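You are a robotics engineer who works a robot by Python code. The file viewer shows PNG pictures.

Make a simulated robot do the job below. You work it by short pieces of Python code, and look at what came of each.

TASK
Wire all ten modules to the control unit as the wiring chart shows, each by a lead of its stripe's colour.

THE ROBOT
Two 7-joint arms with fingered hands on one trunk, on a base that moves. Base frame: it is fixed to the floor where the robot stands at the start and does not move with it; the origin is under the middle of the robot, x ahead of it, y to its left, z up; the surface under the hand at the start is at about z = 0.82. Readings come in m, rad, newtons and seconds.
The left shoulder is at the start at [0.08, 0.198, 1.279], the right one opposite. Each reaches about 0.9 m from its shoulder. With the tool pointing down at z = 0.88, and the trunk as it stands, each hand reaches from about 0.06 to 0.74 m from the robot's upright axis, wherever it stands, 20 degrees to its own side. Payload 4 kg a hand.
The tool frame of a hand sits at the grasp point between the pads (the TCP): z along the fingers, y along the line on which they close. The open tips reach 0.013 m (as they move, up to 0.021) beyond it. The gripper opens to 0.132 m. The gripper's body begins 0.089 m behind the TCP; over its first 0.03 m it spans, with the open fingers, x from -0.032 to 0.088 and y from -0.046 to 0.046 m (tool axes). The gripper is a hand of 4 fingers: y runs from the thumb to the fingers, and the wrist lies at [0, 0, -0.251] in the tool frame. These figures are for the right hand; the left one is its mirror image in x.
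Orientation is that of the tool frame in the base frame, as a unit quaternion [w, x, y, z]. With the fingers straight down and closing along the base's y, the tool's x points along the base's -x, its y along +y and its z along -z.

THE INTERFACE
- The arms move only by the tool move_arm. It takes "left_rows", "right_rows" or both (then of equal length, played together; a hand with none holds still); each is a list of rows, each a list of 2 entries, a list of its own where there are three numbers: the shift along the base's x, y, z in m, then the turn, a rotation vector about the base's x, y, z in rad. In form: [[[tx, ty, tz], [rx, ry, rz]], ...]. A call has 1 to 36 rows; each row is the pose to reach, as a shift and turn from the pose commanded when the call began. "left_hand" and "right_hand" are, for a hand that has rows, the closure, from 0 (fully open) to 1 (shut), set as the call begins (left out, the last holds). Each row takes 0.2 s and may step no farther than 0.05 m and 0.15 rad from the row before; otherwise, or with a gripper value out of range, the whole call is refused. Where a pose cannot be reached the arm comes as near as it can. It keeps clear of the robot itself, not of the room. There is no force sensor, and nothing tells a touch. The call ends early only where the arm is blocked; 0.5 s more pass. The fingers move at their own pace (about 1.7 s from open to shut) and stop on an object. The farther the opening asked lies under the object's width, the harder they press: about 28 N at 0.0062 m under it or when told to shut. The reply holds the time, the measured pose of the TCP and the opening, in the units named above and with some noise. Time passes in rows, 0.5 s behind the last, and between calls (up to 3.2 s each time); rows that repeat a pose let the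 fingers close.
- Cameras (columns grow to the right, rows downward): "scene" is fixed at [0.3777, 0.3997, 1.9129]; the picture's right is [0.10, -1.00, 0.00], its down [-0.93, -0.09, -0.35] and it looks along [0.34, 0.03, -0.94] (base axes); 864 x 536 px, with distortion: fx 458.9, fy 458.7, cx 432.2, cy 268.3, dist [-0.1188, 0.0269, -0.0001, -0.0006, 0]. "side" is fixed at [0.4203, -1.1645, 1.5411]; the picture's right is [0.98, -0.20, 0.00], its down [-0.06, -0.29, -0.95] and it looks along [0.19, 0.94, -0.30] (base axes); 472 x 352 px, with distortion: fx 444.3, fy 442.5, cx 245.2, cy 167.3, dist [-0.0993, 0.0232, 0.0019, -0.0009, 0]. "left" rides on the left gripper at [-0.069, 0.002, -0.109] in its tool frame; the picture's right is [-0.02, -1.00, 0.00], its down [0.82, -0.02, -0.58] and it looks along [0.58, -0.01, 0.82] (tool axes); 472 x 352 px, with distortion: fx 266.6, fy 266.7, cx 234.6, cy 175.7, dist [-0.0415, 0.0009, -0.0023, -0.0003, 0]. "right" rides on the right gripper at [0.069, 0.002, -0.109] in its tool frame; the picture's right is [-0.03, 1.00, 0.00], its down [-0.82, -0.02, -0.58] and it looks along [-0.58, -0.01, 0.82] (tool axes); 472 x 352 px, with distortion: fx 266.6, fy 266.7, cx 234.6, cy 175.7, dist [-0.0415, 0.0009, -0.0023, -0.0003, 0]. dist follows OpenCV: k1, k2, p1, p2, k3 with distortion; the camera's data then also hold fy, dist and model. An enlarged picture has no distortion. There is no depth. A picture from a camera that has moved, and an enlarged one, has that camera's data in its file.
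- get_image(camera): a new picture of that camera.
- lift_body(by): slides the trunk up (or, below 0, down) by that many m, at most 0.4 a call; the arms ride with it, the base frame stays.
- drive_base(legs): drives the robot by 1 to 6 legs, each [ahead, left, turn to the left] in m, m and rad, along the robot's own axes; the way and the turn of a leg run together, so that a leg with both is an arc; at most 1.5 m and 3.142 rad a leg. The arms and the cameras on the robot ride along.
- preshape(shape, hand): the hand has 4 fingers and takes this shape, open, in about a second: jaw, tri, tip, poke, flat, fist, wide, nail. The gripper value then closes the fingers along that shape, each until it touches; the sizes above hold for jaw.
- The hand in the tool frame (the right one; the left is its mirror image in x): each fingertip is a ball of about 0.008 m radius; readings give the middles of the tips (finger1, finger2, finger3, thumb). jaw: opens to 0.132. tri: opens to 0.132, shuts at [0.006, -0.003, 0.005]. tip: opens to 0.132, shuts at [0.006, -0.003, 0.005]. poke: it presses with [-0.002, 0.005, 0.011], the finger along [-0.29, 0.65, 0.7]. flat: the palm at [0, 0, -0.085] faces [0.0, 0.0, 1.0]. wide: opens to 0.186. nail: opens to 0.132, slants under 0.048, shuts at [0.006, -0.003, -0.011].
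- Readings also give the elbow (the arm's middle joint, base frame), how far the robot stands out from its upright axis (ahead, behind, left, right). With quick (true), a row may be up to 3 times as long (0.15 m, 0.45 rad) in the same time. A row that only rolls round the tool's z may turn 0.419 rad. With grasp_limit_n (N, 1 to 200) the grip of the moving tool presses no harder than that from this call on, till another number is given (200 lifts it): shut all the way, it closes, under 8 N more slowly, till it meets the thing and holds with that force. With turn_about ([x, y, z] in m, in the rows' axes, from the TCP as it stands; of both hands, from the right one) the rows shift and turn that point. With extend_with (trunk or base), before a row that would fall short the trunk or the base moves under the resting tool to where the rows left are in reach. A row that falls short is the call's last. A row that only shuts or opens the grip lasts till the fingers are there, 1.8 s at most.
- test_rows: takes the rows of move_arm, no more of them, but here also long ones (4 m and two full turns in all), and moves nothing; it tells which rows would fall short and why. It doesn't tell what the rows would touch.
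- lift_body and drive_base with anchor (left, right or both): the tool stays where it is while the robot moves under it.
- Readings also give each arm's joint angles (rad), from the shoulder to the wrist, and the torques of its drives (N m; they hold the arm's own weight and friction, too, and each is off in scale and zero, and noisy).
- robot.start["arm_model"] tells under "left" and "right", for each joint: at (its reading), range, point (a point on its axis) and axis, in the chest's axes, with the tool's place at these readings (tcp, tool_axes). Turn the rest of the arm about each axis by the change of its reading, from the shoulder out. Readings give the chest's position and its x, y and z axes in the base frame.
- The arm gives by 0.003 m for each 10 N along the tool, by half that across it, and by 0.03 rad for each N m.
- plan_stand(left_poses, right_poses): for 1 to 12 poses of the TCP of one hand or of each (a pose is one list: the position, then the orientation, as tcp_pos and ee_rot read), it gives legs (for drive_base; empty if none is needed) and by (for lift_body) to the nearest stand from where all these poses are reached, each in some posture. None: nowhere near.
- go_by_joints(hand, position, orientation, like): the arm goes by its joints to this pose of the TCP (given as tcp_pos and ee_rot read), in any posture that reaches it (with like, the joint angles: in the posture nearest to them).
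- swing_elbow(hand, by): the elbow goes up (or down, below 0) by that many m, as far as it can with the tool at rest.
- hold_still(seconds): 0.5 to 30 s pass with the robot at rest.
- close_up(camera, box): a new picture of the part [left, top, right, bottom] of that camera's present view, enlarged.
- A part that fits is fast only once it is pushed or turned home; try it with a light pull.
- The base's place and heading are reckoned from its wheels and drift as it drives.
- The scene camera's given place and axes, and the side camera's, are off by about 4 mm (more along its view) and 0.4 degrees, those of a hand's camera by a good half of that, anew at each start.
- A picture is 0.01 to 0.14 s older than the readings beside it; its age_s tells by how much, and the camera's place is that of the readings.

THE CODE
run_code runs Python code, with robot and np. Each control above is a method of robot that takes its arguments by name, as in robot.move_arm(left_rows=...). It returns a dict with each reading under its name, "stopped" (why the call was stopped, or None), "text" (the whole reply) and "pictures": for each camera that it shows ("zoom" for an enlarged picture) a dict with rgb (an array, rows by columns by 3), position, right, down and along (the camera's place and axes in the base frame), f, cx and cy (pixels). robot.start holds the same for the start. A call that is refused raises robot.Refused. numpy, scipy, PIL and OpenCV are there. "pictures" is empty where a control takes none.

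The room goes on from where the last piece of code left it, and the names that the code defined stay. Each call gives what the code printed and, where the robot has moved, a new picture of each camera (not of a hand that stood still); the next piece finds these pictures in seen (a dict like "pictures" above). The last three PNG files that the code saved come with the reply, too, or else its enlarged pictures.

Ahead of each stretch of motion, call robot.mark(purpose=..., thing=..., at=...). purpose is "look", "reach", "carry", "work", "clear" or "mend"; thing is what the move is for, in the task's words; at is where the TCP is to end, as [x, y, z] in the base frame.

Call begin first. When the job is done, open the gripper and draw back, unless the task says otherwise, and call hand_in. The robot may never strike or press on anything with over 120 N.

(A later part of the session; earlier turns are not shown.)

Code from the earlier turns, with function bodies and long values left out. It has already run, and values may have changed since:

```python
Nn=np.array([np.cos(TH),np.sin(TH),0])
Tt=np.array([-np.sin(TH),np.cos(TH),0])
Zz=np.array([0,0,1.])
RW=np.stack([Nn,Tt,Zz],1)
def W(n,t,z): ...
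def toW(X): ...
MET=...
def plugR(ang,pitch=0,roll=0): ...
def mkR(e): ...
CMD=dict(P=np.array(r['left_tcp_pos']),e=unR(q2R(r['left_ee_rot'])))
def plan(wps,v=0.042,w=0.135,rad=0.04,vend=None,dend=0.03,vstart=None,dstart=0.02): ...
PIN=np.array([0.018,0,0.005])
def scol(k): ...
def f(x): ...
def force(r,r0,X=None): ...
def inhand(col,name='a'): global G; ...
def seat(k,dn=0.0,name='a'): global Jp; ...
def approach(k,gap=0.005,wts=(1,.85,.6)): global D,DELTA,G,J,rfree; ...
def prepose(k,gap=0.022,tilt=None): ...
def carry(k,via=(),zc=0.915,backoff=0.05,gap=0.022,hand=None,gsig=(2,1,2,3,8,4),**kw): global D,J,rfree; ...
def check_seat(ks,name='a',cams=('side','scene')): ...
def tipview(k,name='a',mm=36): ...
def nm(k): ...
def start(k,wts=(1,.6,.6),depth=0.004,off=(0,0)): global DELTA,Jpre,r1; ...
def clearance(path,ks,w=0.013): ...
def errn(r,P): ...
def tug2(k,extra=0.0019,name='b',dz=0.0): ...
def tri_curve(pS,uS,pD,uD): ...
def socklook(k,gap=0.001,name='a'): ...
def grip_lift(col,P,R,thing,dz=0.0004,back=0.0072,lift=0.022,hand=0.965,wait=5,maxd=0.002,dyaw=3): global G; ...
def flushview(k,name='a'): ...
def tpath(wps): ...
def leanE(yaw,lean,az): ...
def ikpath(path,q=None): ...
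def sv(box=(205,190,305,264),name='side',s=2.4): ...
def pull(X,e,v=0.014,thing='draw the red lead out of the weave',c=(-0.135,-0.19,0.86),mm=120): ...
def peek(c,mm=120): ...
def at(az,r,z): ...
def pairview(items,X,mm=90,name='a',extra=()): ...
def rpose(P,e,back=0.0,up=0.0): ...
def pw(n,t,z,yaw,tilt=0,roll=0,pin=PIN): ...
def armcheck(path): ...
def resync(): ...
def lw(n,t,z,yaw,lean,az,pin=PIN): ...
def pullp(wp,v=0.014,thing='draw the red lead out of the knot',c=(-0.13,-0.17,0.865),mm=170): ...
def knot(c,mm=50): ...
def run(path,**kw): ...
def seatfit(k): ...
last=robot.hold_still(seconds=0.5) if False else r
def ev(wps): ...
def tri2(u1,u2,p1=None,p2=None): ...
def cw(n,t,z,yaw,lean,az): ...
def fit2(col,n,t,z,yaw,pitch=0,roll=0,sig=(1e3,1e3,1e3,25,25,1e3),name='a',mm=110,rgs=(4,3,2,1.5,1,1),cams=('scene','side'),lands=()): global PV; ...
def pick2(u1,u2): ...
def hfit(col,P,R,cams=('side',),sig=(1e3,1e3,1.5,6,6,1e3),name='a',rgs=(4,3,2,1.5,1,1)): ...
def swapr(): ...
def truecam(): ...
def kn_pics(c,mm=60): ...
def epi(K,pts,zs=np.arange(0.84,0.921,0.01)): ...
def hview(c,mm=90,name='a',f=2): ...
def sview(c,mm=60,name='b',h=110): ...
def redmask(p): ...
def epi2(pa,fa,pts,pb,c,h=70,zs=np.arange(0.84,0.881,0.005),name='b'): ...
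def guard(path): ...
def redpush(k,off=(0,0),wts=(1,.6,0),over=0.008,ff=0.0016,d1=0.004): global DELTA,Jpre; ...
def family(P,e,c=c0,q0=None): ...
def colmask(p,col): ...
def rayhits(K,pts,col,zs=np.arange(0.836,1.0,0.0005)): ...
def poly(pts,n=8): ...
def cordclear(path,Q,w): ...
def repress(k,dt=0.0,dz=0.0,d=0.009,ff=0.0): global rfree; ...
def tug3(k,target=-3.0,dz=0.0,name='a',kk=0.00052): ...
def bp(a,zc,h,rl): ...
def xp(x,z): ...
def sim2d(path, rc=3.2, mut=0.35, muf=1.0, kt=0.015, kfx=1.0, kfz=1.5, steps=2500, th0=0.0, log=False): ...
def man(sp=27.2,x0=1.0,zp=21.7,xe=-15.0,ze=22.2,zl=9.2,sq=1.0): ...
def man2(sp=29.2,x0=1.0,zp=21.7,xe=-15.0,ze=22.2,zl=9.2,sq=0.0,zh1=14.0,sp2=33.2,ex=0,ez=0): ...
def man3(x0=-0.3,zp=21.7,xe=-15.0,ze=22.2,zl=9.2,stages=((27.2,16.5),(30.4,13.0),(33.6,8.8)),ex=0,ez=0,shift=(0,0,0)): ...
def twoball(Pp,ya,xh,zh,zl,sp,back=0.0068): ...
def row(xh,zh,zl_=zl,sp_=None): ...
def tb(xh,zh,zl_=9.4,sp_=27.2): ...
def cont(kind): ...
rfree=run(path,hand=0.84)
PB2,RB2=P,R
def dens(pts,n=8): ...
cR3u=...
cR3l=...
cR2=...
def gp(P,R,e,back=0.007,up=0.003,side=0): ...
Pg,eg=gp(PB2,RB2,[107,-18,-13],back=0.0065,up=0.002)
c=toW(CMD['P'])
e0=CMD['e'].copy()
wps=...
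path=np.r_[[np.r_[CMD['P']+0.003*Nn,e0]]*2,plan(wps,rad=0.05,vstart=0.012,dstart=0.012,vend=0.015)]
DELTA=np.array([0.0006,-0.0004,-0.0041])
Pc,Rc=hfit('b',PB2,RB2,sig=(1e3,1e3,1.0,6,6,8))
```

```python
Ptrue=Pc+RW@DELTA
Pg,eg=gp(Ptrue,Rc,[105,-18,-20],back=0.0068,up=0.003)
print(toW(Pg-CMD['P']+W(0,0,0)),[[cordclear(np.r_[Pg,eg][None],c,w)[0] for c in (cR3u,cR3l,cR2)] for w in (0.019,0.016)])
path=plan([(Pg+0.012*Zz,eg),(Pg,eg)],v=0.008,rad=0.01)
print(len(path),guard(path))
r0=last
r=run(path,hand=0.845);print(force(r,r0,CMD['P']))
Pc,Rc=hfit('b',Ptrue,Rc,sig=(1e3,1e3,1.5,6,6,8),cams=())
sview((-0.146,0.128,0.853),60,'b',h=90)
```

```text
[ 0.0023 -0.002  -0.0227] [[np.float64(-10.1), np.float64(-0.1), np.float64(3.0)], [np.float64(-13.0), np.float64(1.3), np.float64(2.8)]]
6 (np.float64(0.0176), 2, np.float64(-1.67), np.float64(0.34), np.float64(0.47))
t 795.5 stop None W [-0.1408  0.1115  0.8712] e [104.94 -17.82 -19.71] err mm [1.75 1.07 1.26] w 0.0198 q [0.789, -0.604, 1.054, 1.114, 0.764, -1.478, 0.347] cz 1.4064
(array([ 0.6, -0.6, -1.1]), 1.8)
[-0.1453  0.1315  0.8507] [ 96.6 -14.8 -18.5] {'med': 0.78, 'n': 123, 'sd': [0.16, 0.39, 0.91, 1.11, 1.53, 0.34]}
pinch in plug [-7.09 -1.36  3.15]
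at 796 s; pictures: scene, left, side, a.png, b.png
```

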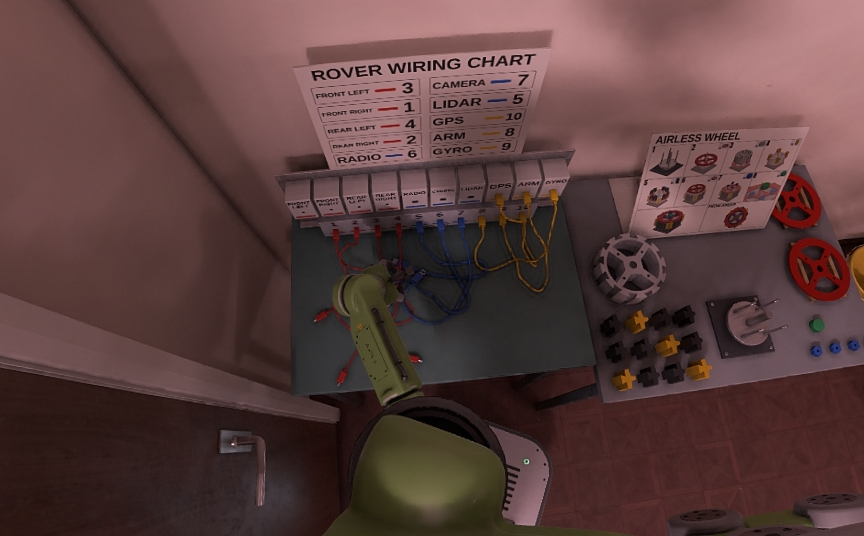

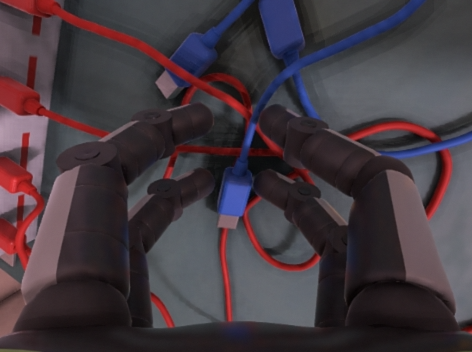

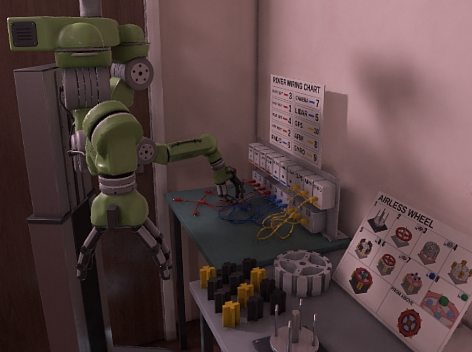

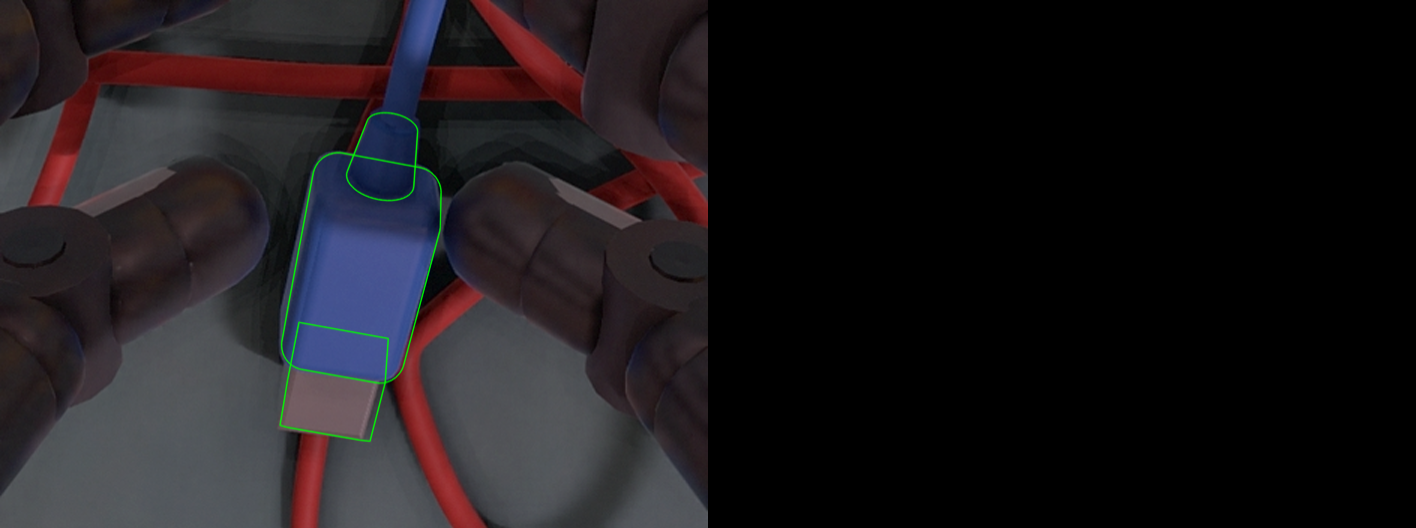

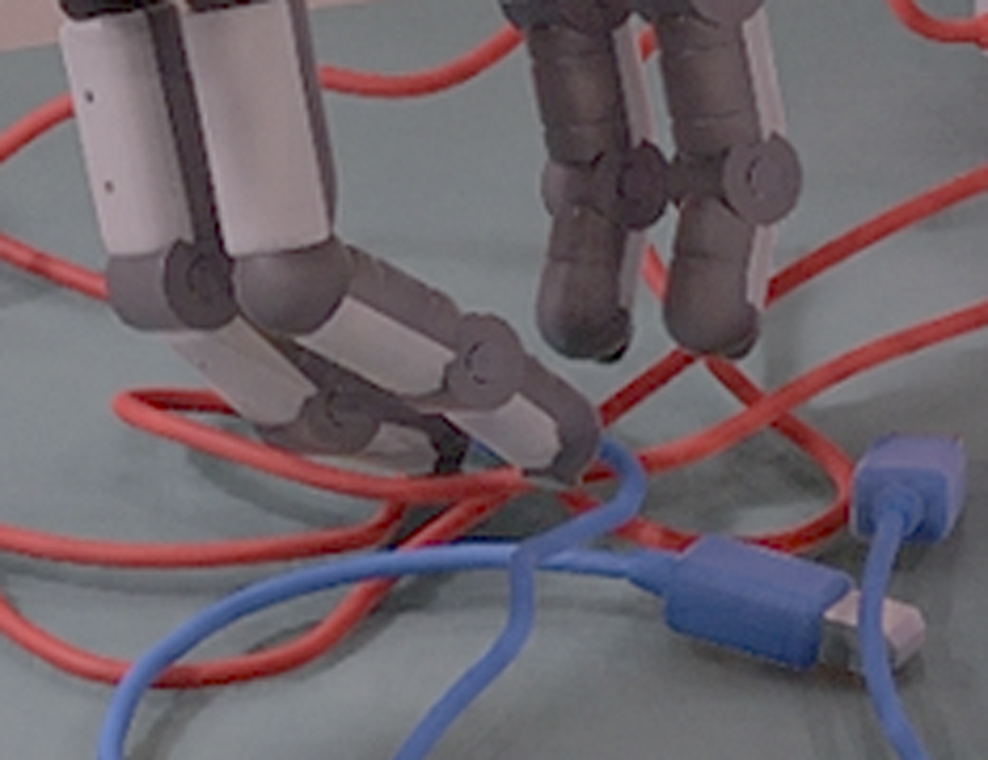

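```python
e=np.array([102,-18,-20.]);pin=CMD['P']+mkR(CMD['e'])@PIN+0.0008*mkR(e)[:,2]+0.0007*Rc[:,1]+0.0005*Rc[:,0]
Pd=pin-mkR(e)@PIN
G=((mkR(e).T@(Pc-Pd))*[1,0,1],mkR(e).T@plugR(102,-17,-19))
robot.mark(purpose='carry',thing='blue plug of the lead in port 6',at=(Pd+0.025*Zz).tolist())
rows=np.r_[np.tile(np.r_[Pd,e],(5,1)),[np.r_[Pd+0.025*u*Zz,e+u*np.array([0,2,3])] for u in (0.2,0.6,1)]]
r=run(rows,hand=0.965);inhand('b')
sview((-0.146,0.118,0.868),60,'b',h=90)
```

```text
t 797.6 stop None W [-0.1421  0.1126  0.8937] e [102.24 -15.88 -17.34] err mm [ 1.65  2.08 -0.18] w 0.0051 q [0.78, -0.602, 1.131, 1.108, 0.794, -1.628, 0.391] cz 1.4064
G [25.15  1.08  9.72] ypr [ -6.21 -13.82 -16.53] {'med': 0.33, 'n': 76, 'sd': [0.11, 0.29, 0.67, 0.9, 1.2, 0.2]} [[-0.0179, 0.01, 0.0053], [0.0178, 0.0146, 0.0066], [0.0187, -0.0137, 0.0073], [-0.0178, -0.0101, 0.0048]]
at 798 s; pictures: scene, left, side, a.png, b.png
```

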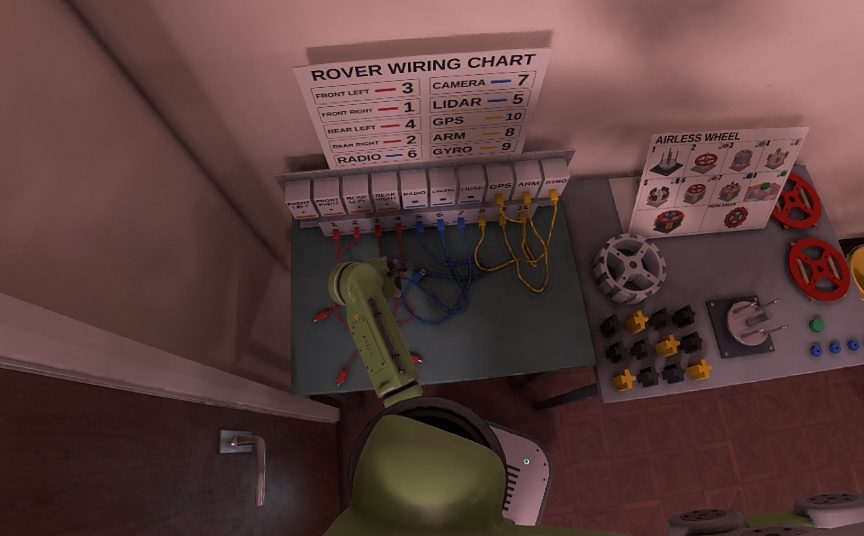

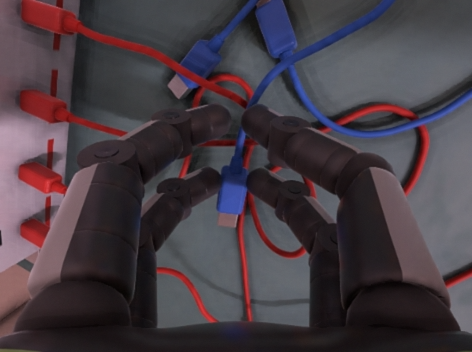

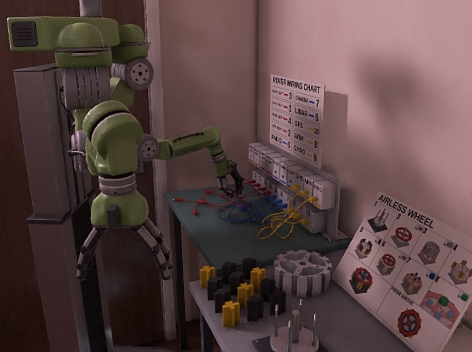

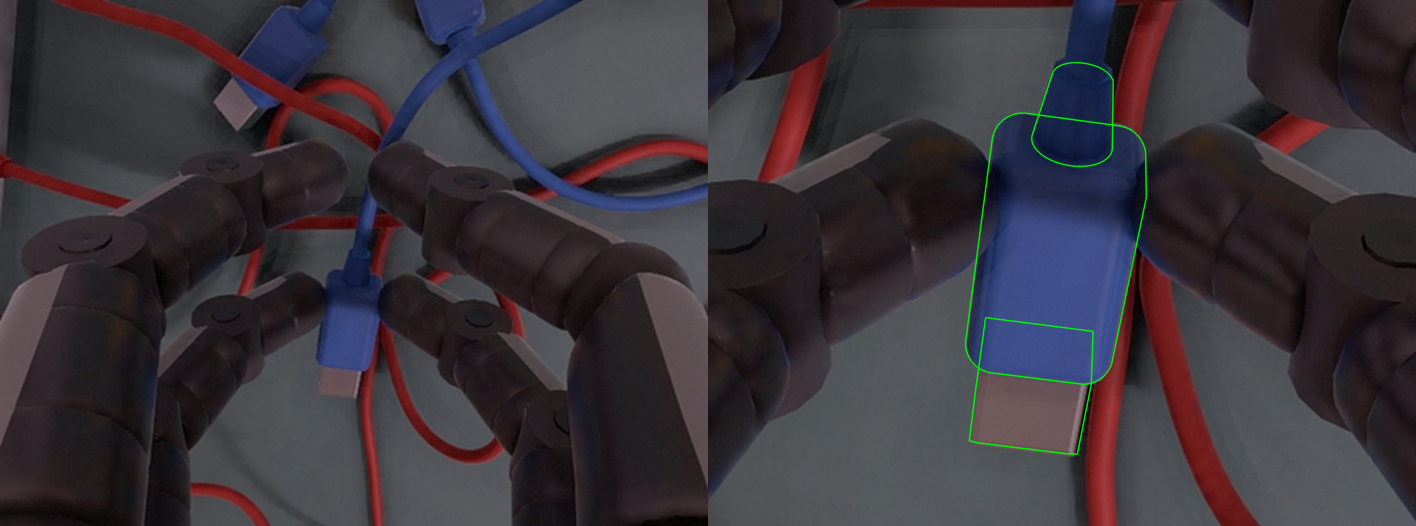

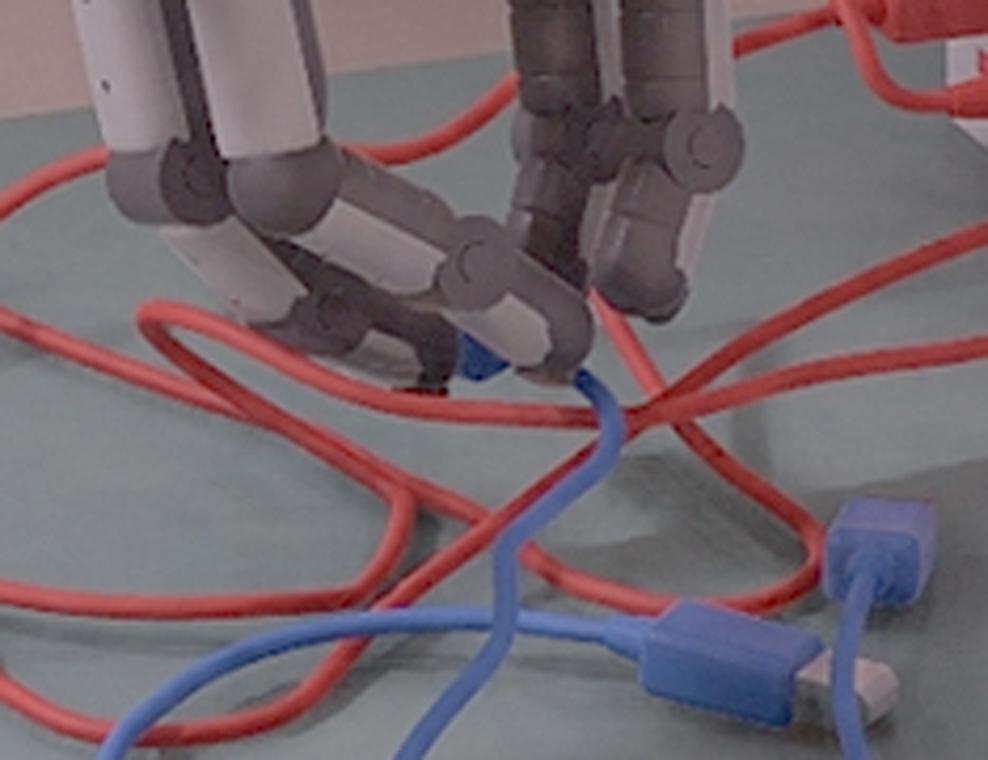

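```python
Pe,ee=prepose('RADIO');c=toW(Pe);print(c,ee)
via=[(W(-0.15,0.095,0.945),np.array([72,-8,-9.]))]
path=plan(via+[(W(c[0]-0.05,c[1],c[2]+0.005),ee),(Pe,ee)],vend=0.012,rad=0.06);print(guard(path))
carry('RADIO',via=via)
```

```text
[-0.0749  0.031   1.    ] [ 6.3823 -0.2421 -2.0785]
(np.float64(0.0193), 0, np.float64(-2.46), np.float64(-0.51), np.float64(0.38))
19 rows
t 802.1 stop None W [-0.0739  0.032   1.0001] e [ 6.31 -0.3  -1.93] err mm [1.03 0.95 0.13] w 0.0054 q [0.422, -0.012, 1.101, 0.792, 0.948, -2.4, -0.511] cz 1.4063
[[-0.0179, 0.01, 0.0053], [0.0183, 0.0127, 0.0068], [0.0178, -0.013, 0.0059], [-0.0178, -0.0101, 0.0048]]
tip-socket mm [-20.53   2.22   1.37] sd [0.18 0.16 0.3 ] plug ypr [2.7  3.71 0.82] sd(r,p,y) [0.93 0.57 0.22]
  delta [ 0.73 -0.33 -3.88] drot [ 0.39 -0.11  0.32] G [26.63  0.57 10.26] dG [ 1.48 -0.51  0.54  0.53 -3.34  2.41] bias [-0.26  0.1   0.09] res [(73, 0.24), (26, 0.11), (27, 0.61), (2, 0.29)]
at 802 s; pictures: scene, left, side, a.png
```

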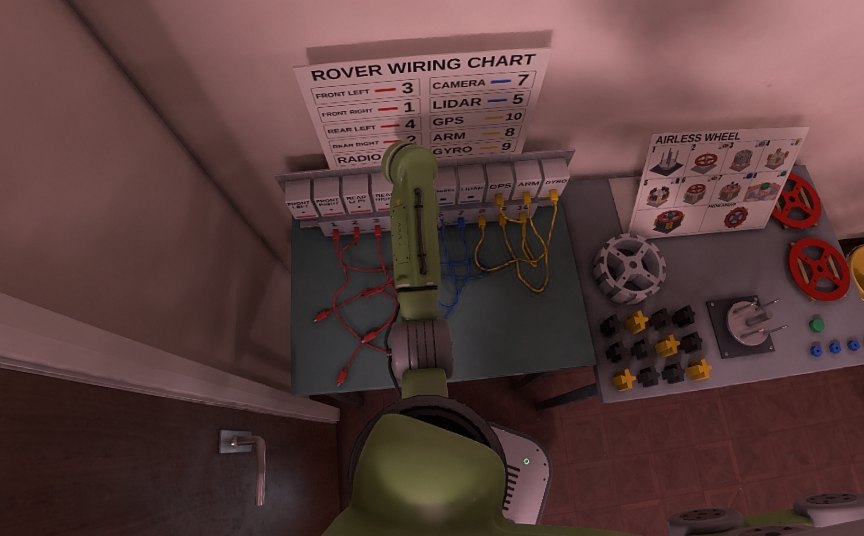

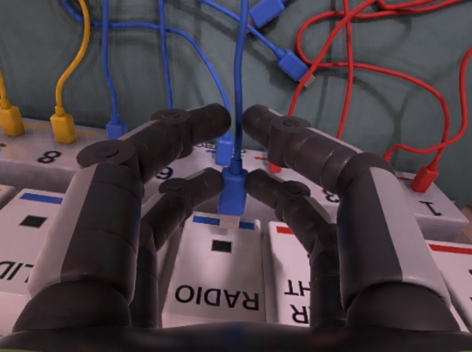

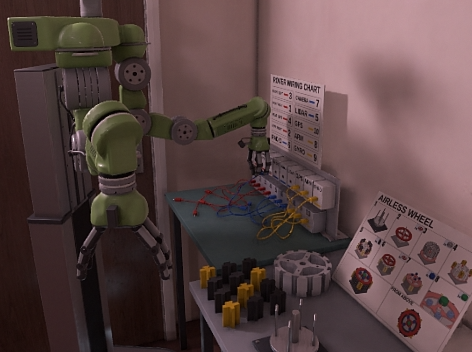

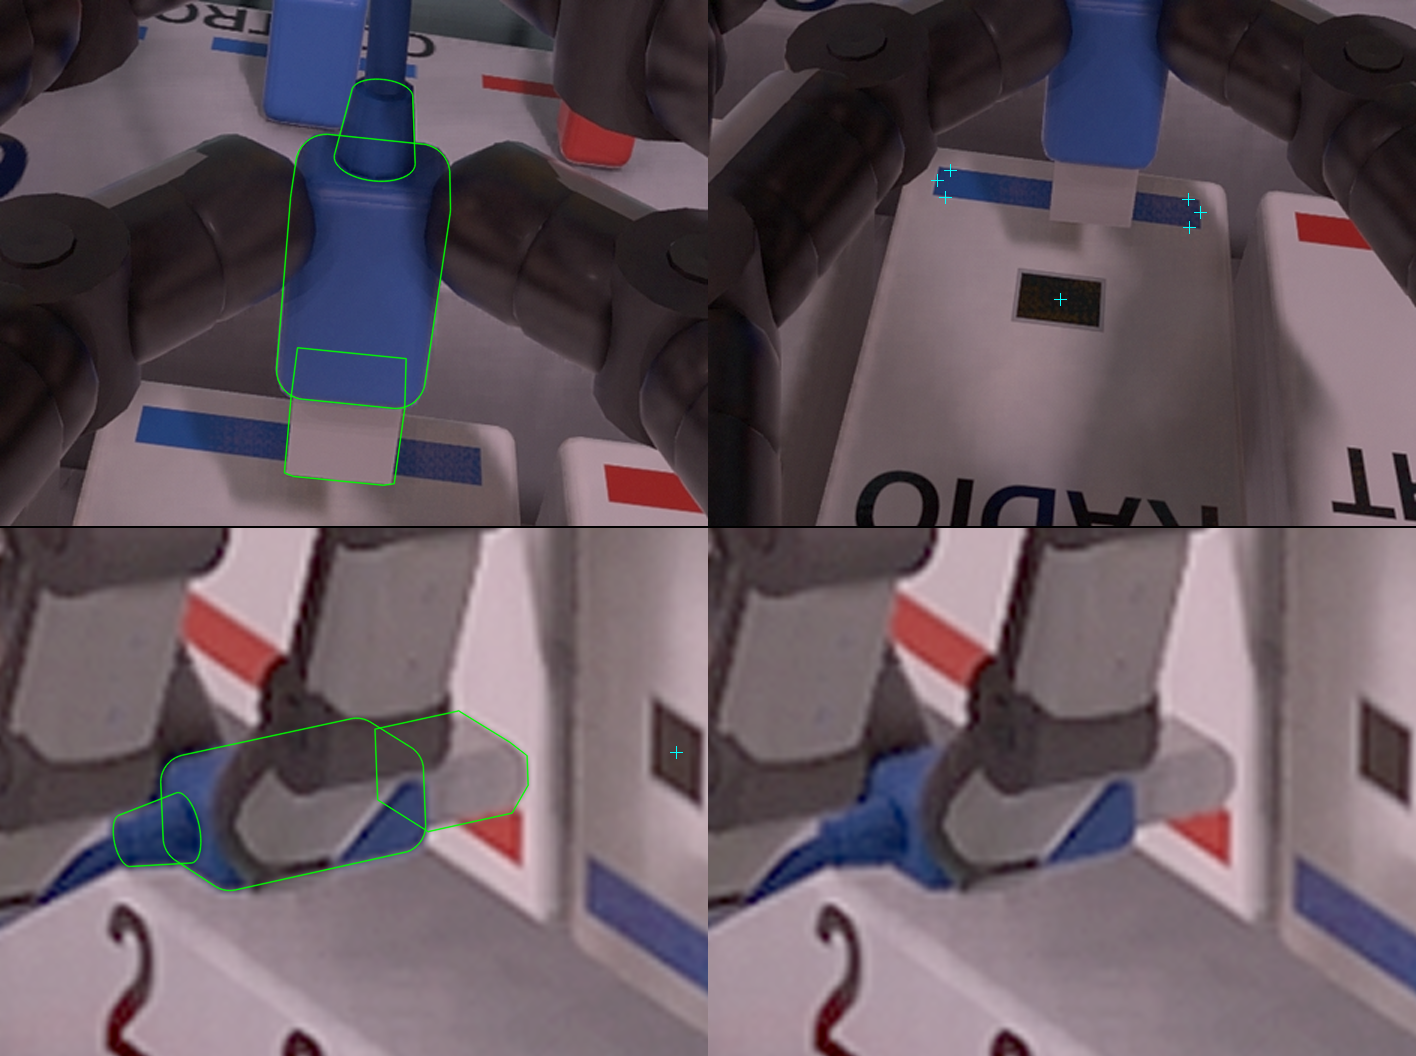

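```python
approach('RADIO',gap=0.005,wts=(1,.85,.6))
```

```text
t 803.4 stop None W [-0.0587  0.0332  1.0003] e [ 3.83 -3.56 -2.42] err mm [ 0.19  1.79 -1.26] w 0.0054 q [0.431, 0.136, 1.031, 0.668, 0.979, -2.426, -0.541] cz 1.4063
tip-socket mm [-5.28  0.83  0.13] sd [0.13 0.13 0.27] plug ypr [ 0.04  1.26 -0.43] sd(r,p,y) [0.91 0.51 0.19]
  delta [ 0.61  0.44 -4.16] drot [-0.06  0.11  0.34] G [26.52  0.45 10.08] dG [-0.11 -0.11 -0.19 -0.3  -0.94 -0.01] bias [-0.67  0.16  0.15] res [(76, 0.34), (34, 0.14), (15, 0.17), (2, 0.1)]
at 803 s; pictures: scene, left, side, a.png
```

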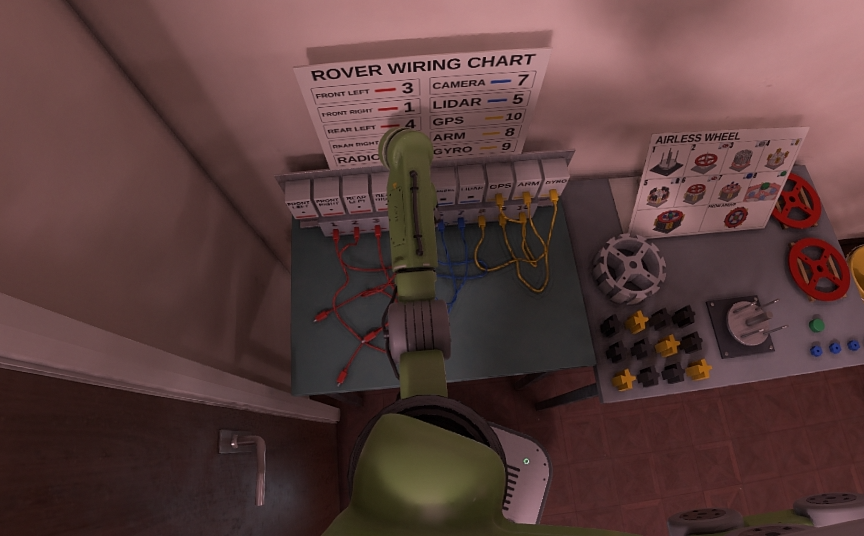

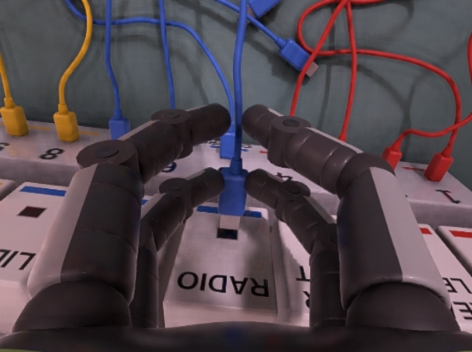

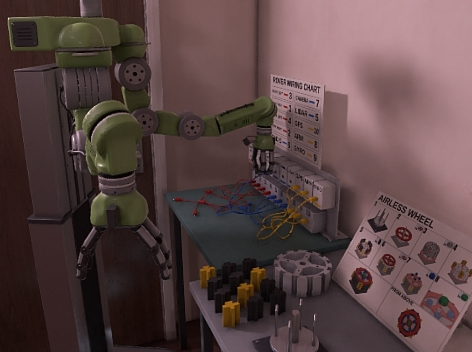

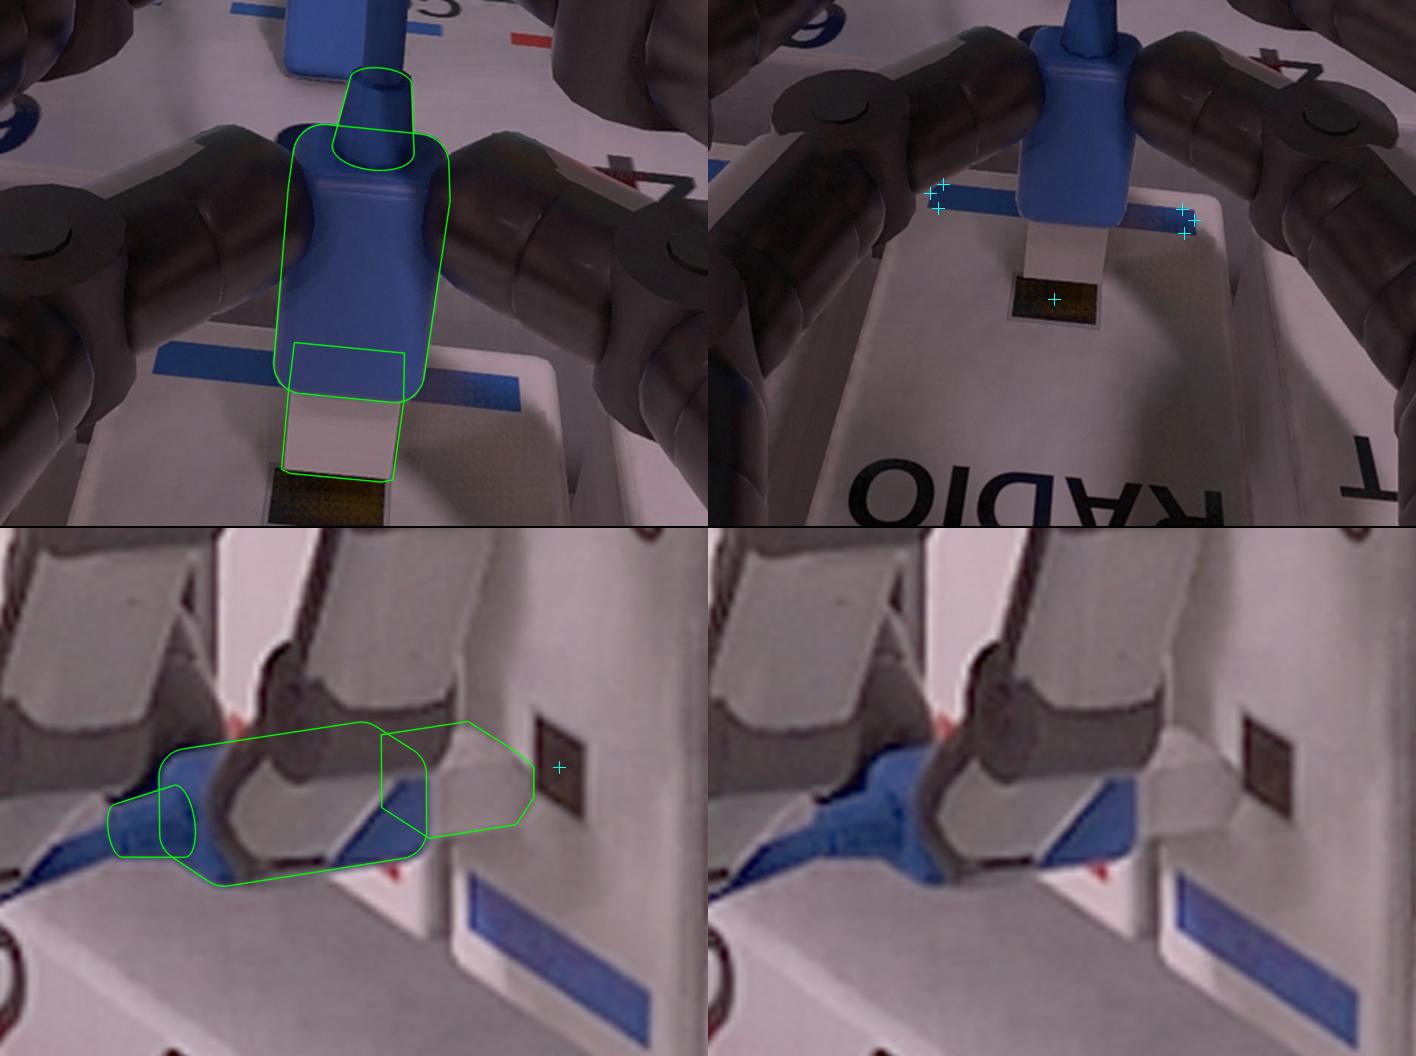

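```python
start('RADIO',wts=(1,.3,.6),depth=0.003,off=(-0.0002,0.0002))
```

```text
t 804.5 stop None W [-0.0494  0.0322  1.0011] e [ 4.05 -3.68 -2.4 ] err mm [ 1.21  1.79 -0.87] w 0.0054 q [0.429, 0.18, 0.998, 0.649, 0.967, -2.409, -0.55] cz 1.4063
start (array([ 1. , -0.4,  0.3]), 1.6) [0.01, 0.0127, -0.013, -0.0101]
tip-socket mm [2.98 0.1  0.45] sd [0.22 0.44 0.35] plug ypr [ 0.42  1.42 -0.5 ] sd(r,p,y) [0.71 0.54 0.16]
  delta [ 0.49  0.48 -4.17] drot [-0.2  -0.03  0.27] G [26.61  0.34 10.13] dG [ 0.27 -0.12  0.05 -0.17 -0.41  0.48] bias [-0.61  0.2   0.12] res [(81, 0.28), (34, 0.11), (4, 0.85)]
at 805 s; pictures: scene, left, side, b.png, a.png
```

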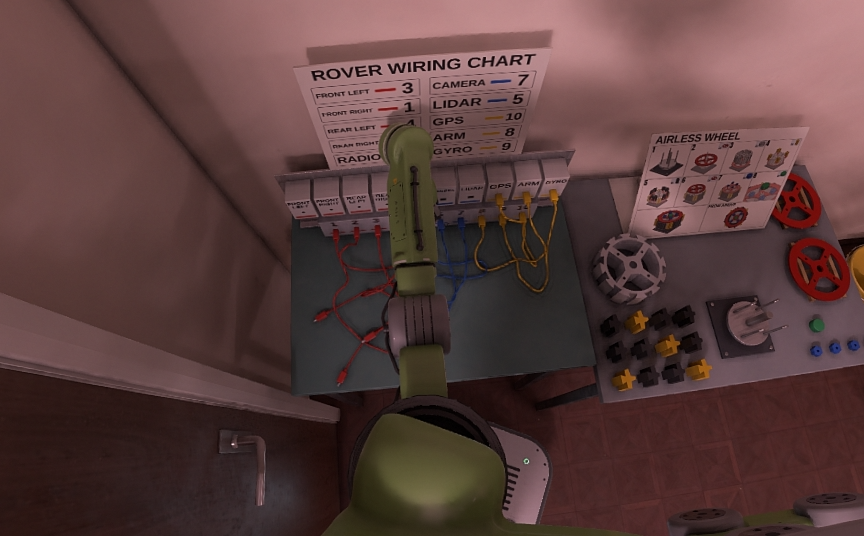

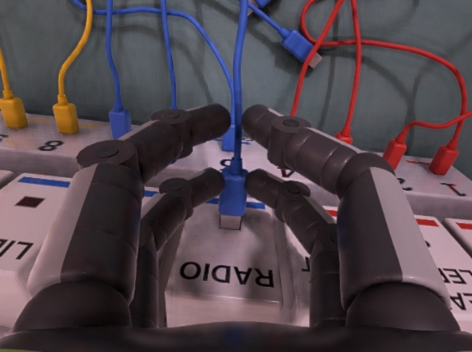

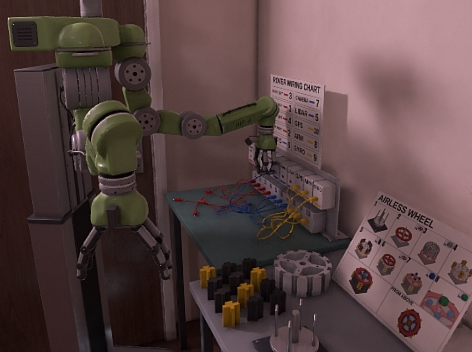

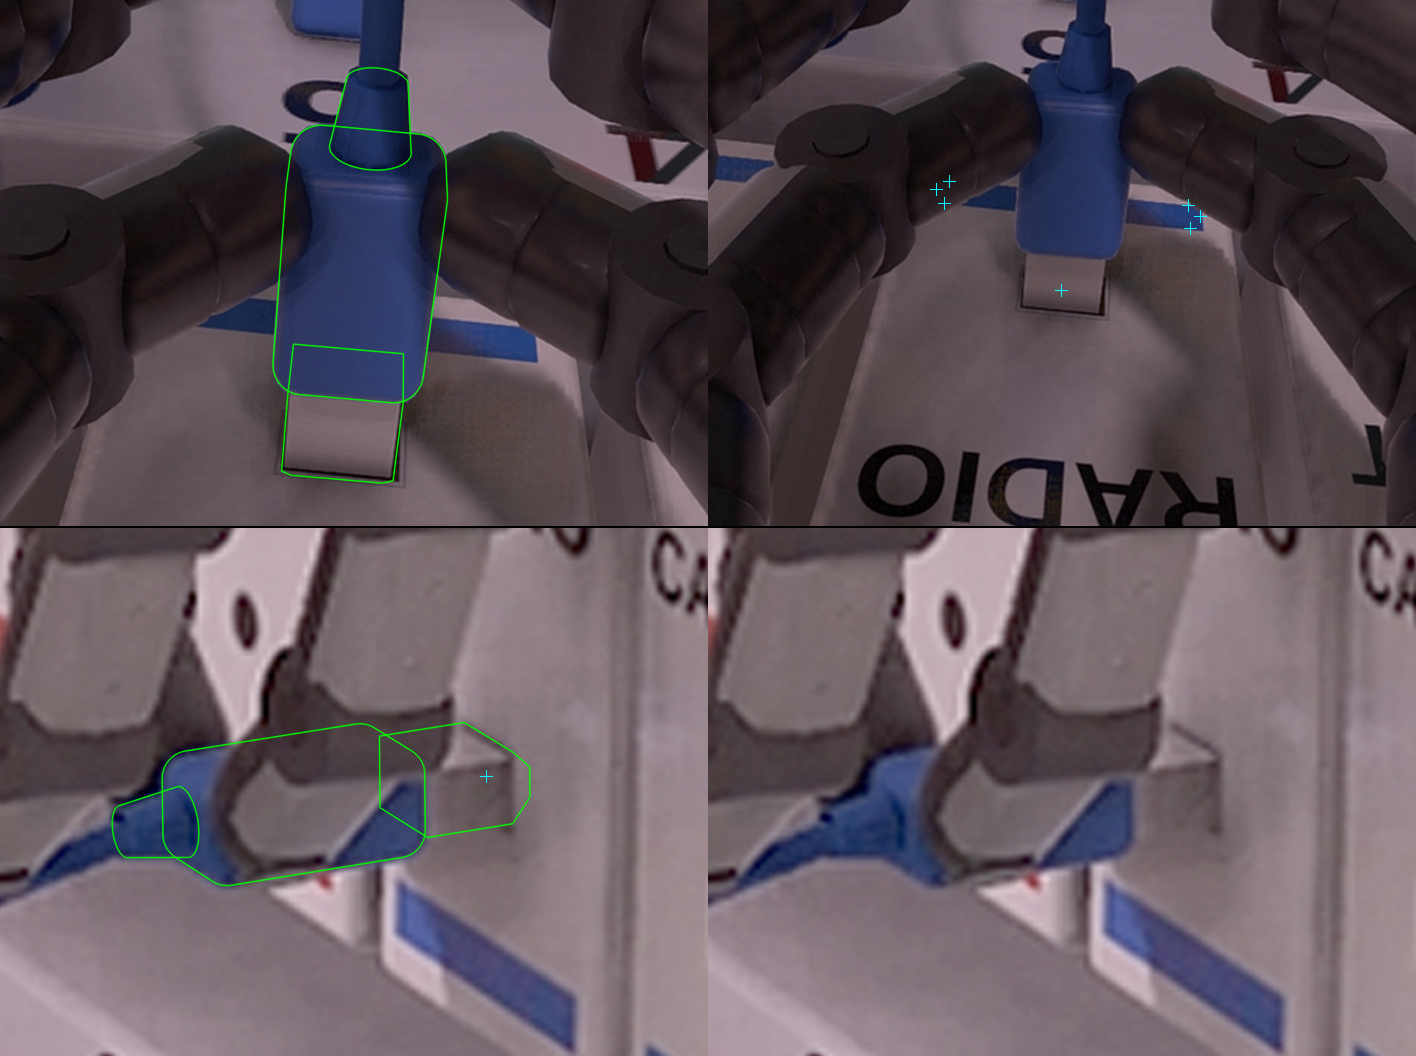

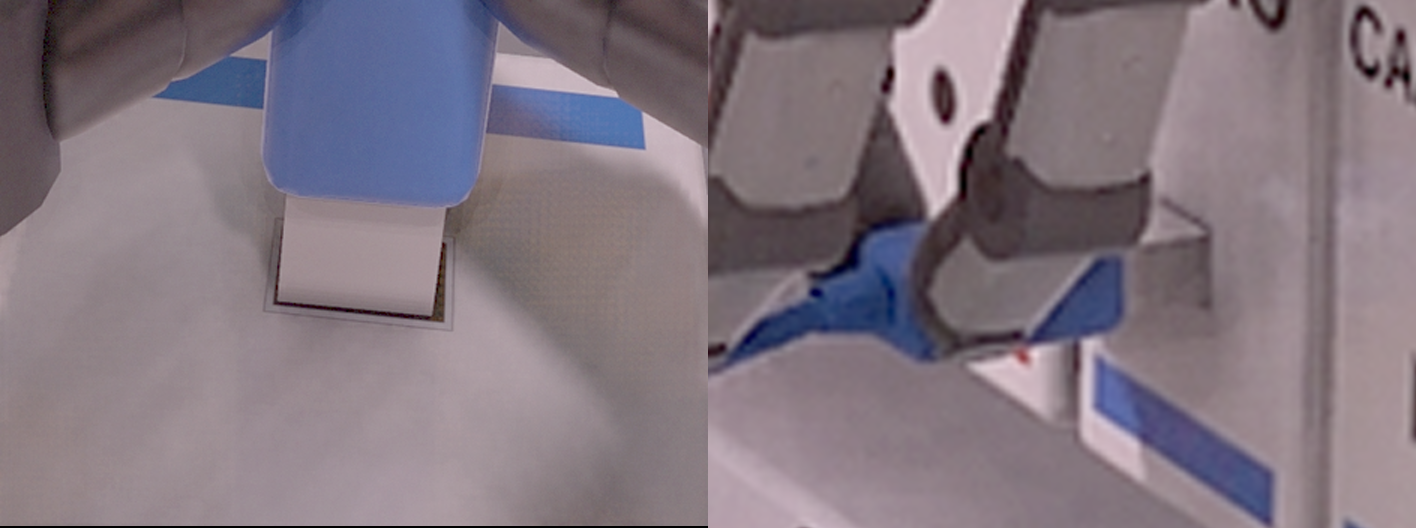

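```python
def bluepush(k,tipn,over=0.0085,ff=0.0016,tilt=None,dt=0.0,dz=0.0):
    col=scol(k);e=CMD['e'].copy();e1=e.copy()
    if tilt is not None: e1[1]=tilt
    off=mkR(e)@PIN-mkR(e1)@PIN;B=CMD['P'].copy();L=MET[col]['l']-tipn;d=L+over;n=int(np.ceil(d/0.003));rows=[]
    for u in np.arange(1,n+1)/n:
        s=min(1,u*d/0.007);f=np.clip((u*d-0.4*L)/(0.6*L+0.7*over),0,1)
        rows.append(np.r_[B+d*u*Nn+s*(off+dt*Tt+dz*Zz)+ff*f*Zz,e+(e1-e)*s+[0,0.4*f,0]])
    robot.mark(purpose='work',thing='press the plug home in '+nm(k),at=(B+L*Nn).tolist())
    r=run(np.array(rows),hand=1.0);print('push',force(r,rfree),[t[1] for t in r['left_fingertips']]);tipview(k,'a',mm=50)
bluepush('RADIO',0.003,tilt=-2.0,dz=0.0003,dt=0.0002)
```

```text
t 806.4 stop None W [-0.0344  0.0321  1.0018] e [ 3.74 -1.99 -1.93] err mm [-2.62  1.57 -1.52] w 0.0028 q [0.426, 0.244, 0.929, 0.648, 0.915, -2.353, -0.593] cz 1.4066
push (array([11.8,  0. ,  1.2]), 1.5) [0.006, 0.011, -0.0099, -0.0043]
at 806 s; pictures: scene, left, side, a.png
```

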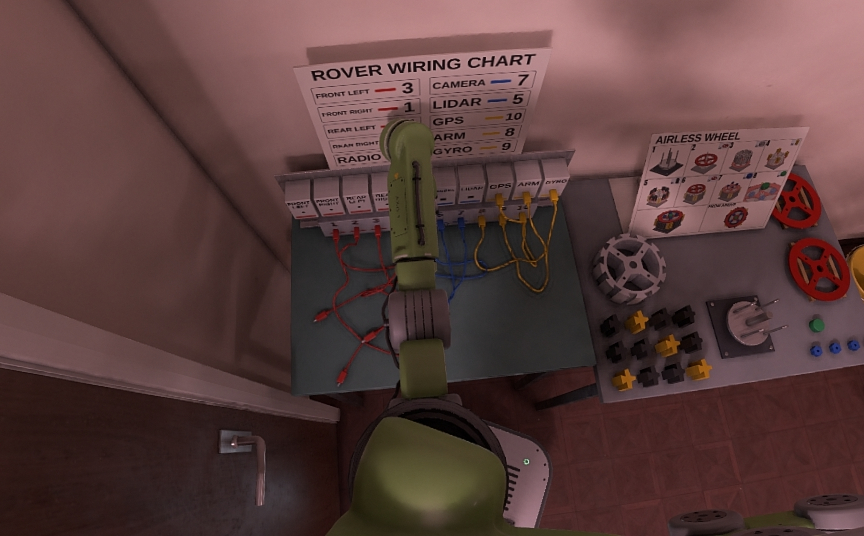

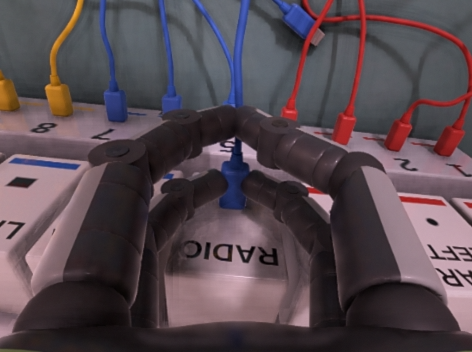

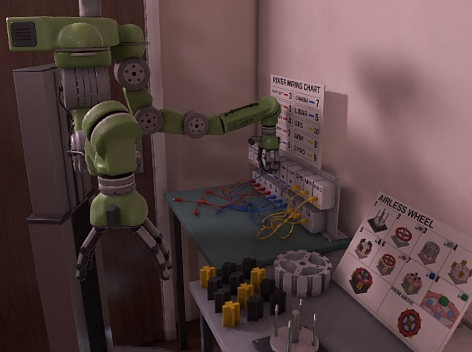

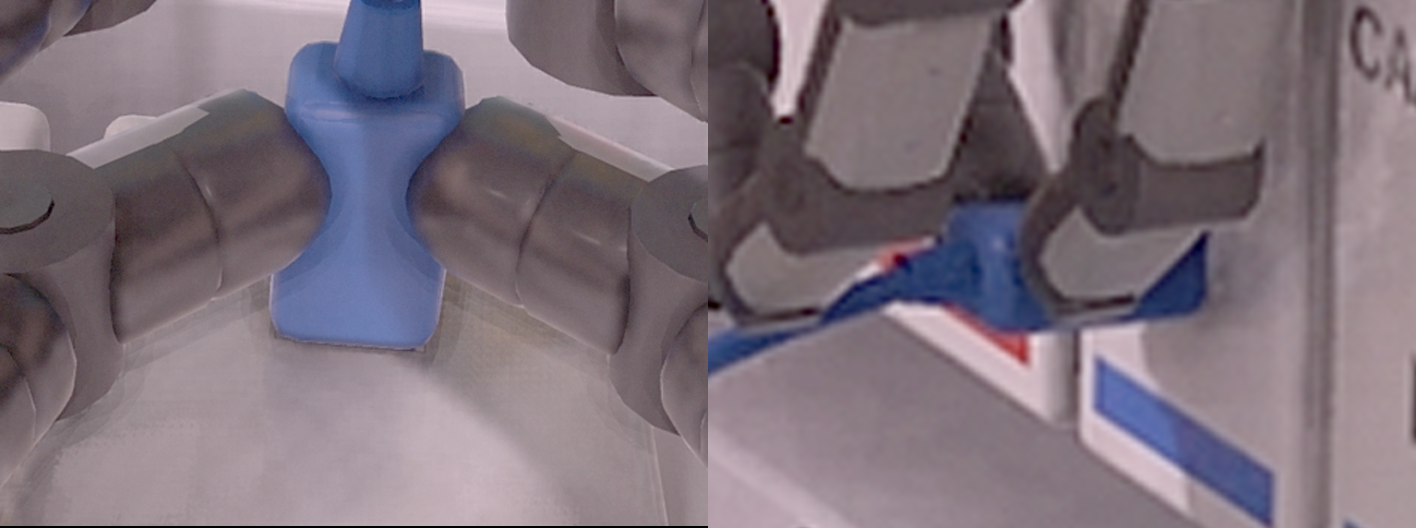

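```python
check_seat(['RADIO'],'b',cams=('side',))
Jpre=dict(Jp,G=(Jp['G'][0]+[-0.003,0,0.002],mkR(CMD['e']).T@plugR(0)));seat('RADIO',-0.005,'a')
```

```text
RADIO front gap mm -0.42 t,z [0.2 0.5] [ 0.5 -1.9 -0.2] 0.49 37 0.35
tip-socket mm [14.12  0.16  0.01] sd [0.2  0.21 0.31] plug ypr [ 0.17 -1.43 -0.62] sd(r,p,y) [0.64 0.55 0.16]
  delta [-3.65  0.62 -4.67] drot [ 0.12  0.15 -0.01] G [22.7   0.16 11.08] dG [-0.16 -0.18 -1.05 -0.74  1.29  0.19] bias [-0.19 -0.25  0.02] res [(78, 0.27), (30, 0.22), (9, 0.14)]
at 806 s; pictures: b.png, a.png
```

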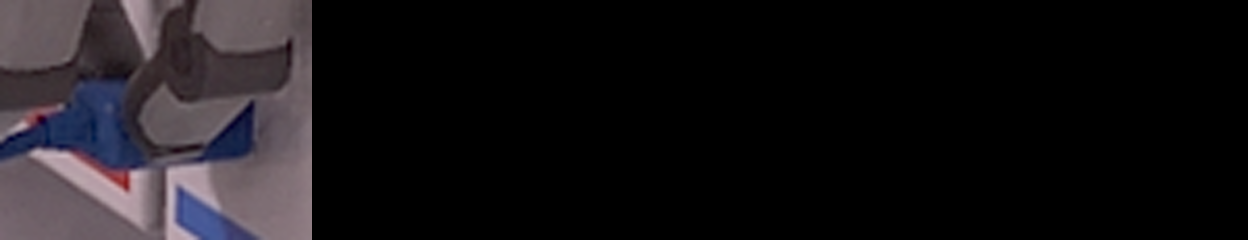

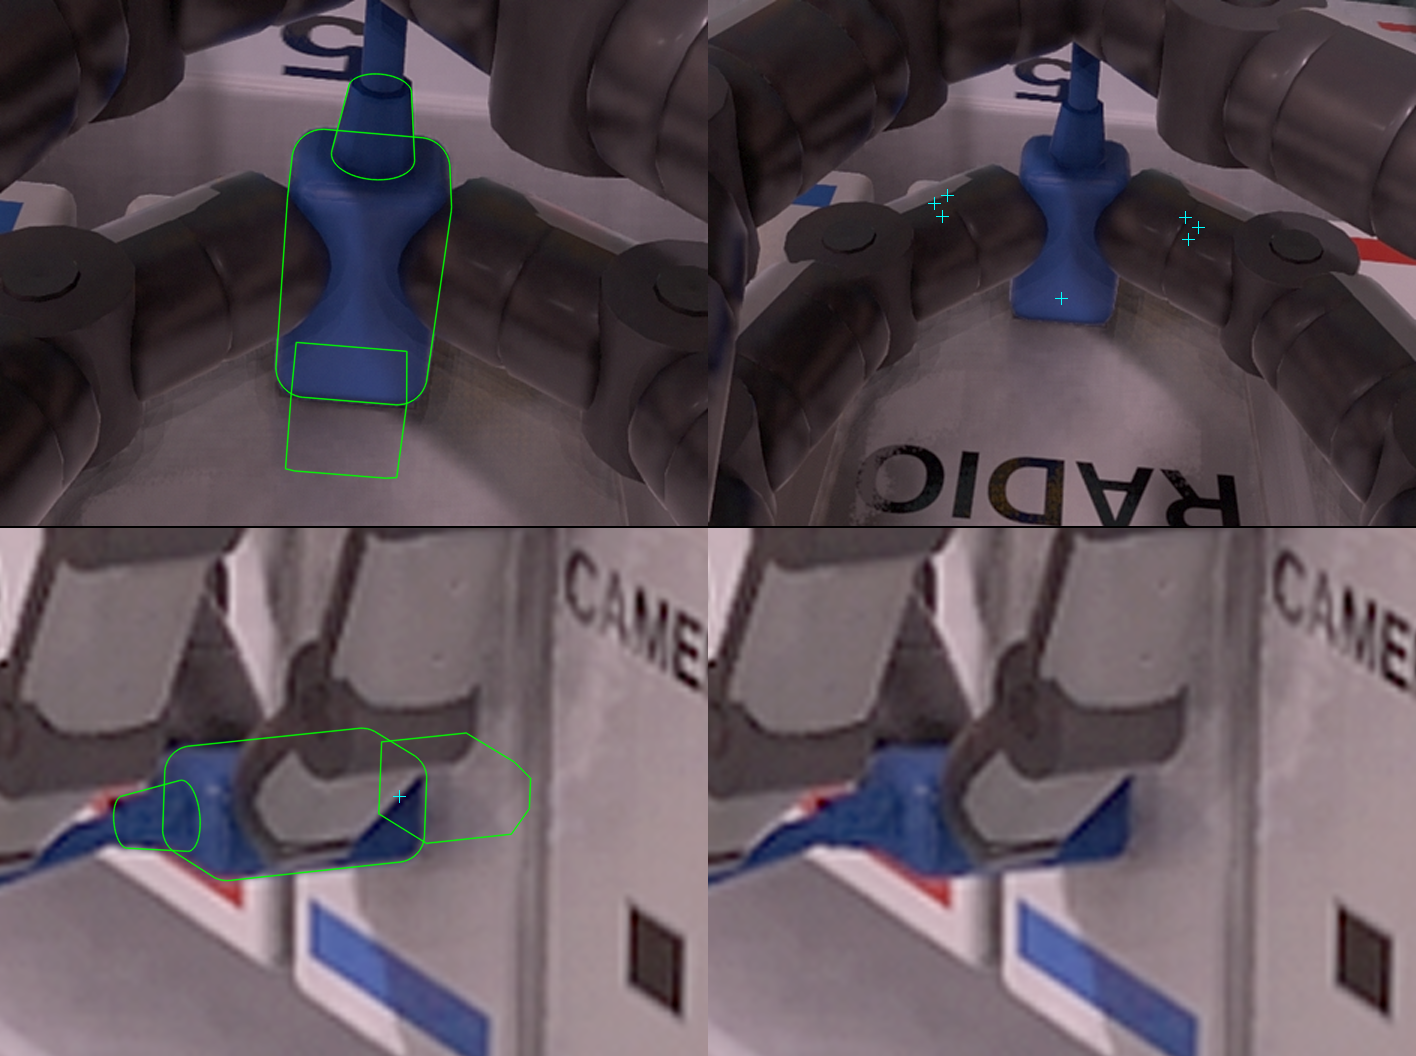

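```python
tug3('RADIO',dz=-0.002,kk=0.00055)
peek((-0.14,0.03,0.85),150)
```

```text
t 807.5 stop None W [-0.0364  0.0307  1.0008] e [ 3.86 -1.55 -2.11] err mm [ 3.5   0.13 -0.52] w 0.0028 q [0.426, 0.202, 0.962, 0.67, 0.922, -2.358, -0.586] cz 1.4065
pull 8.1 (array([-8.1, -0.6,  3.9]), 2.5)
at 808 s; pictures: scene, side, a.png, b.png, c.png
```

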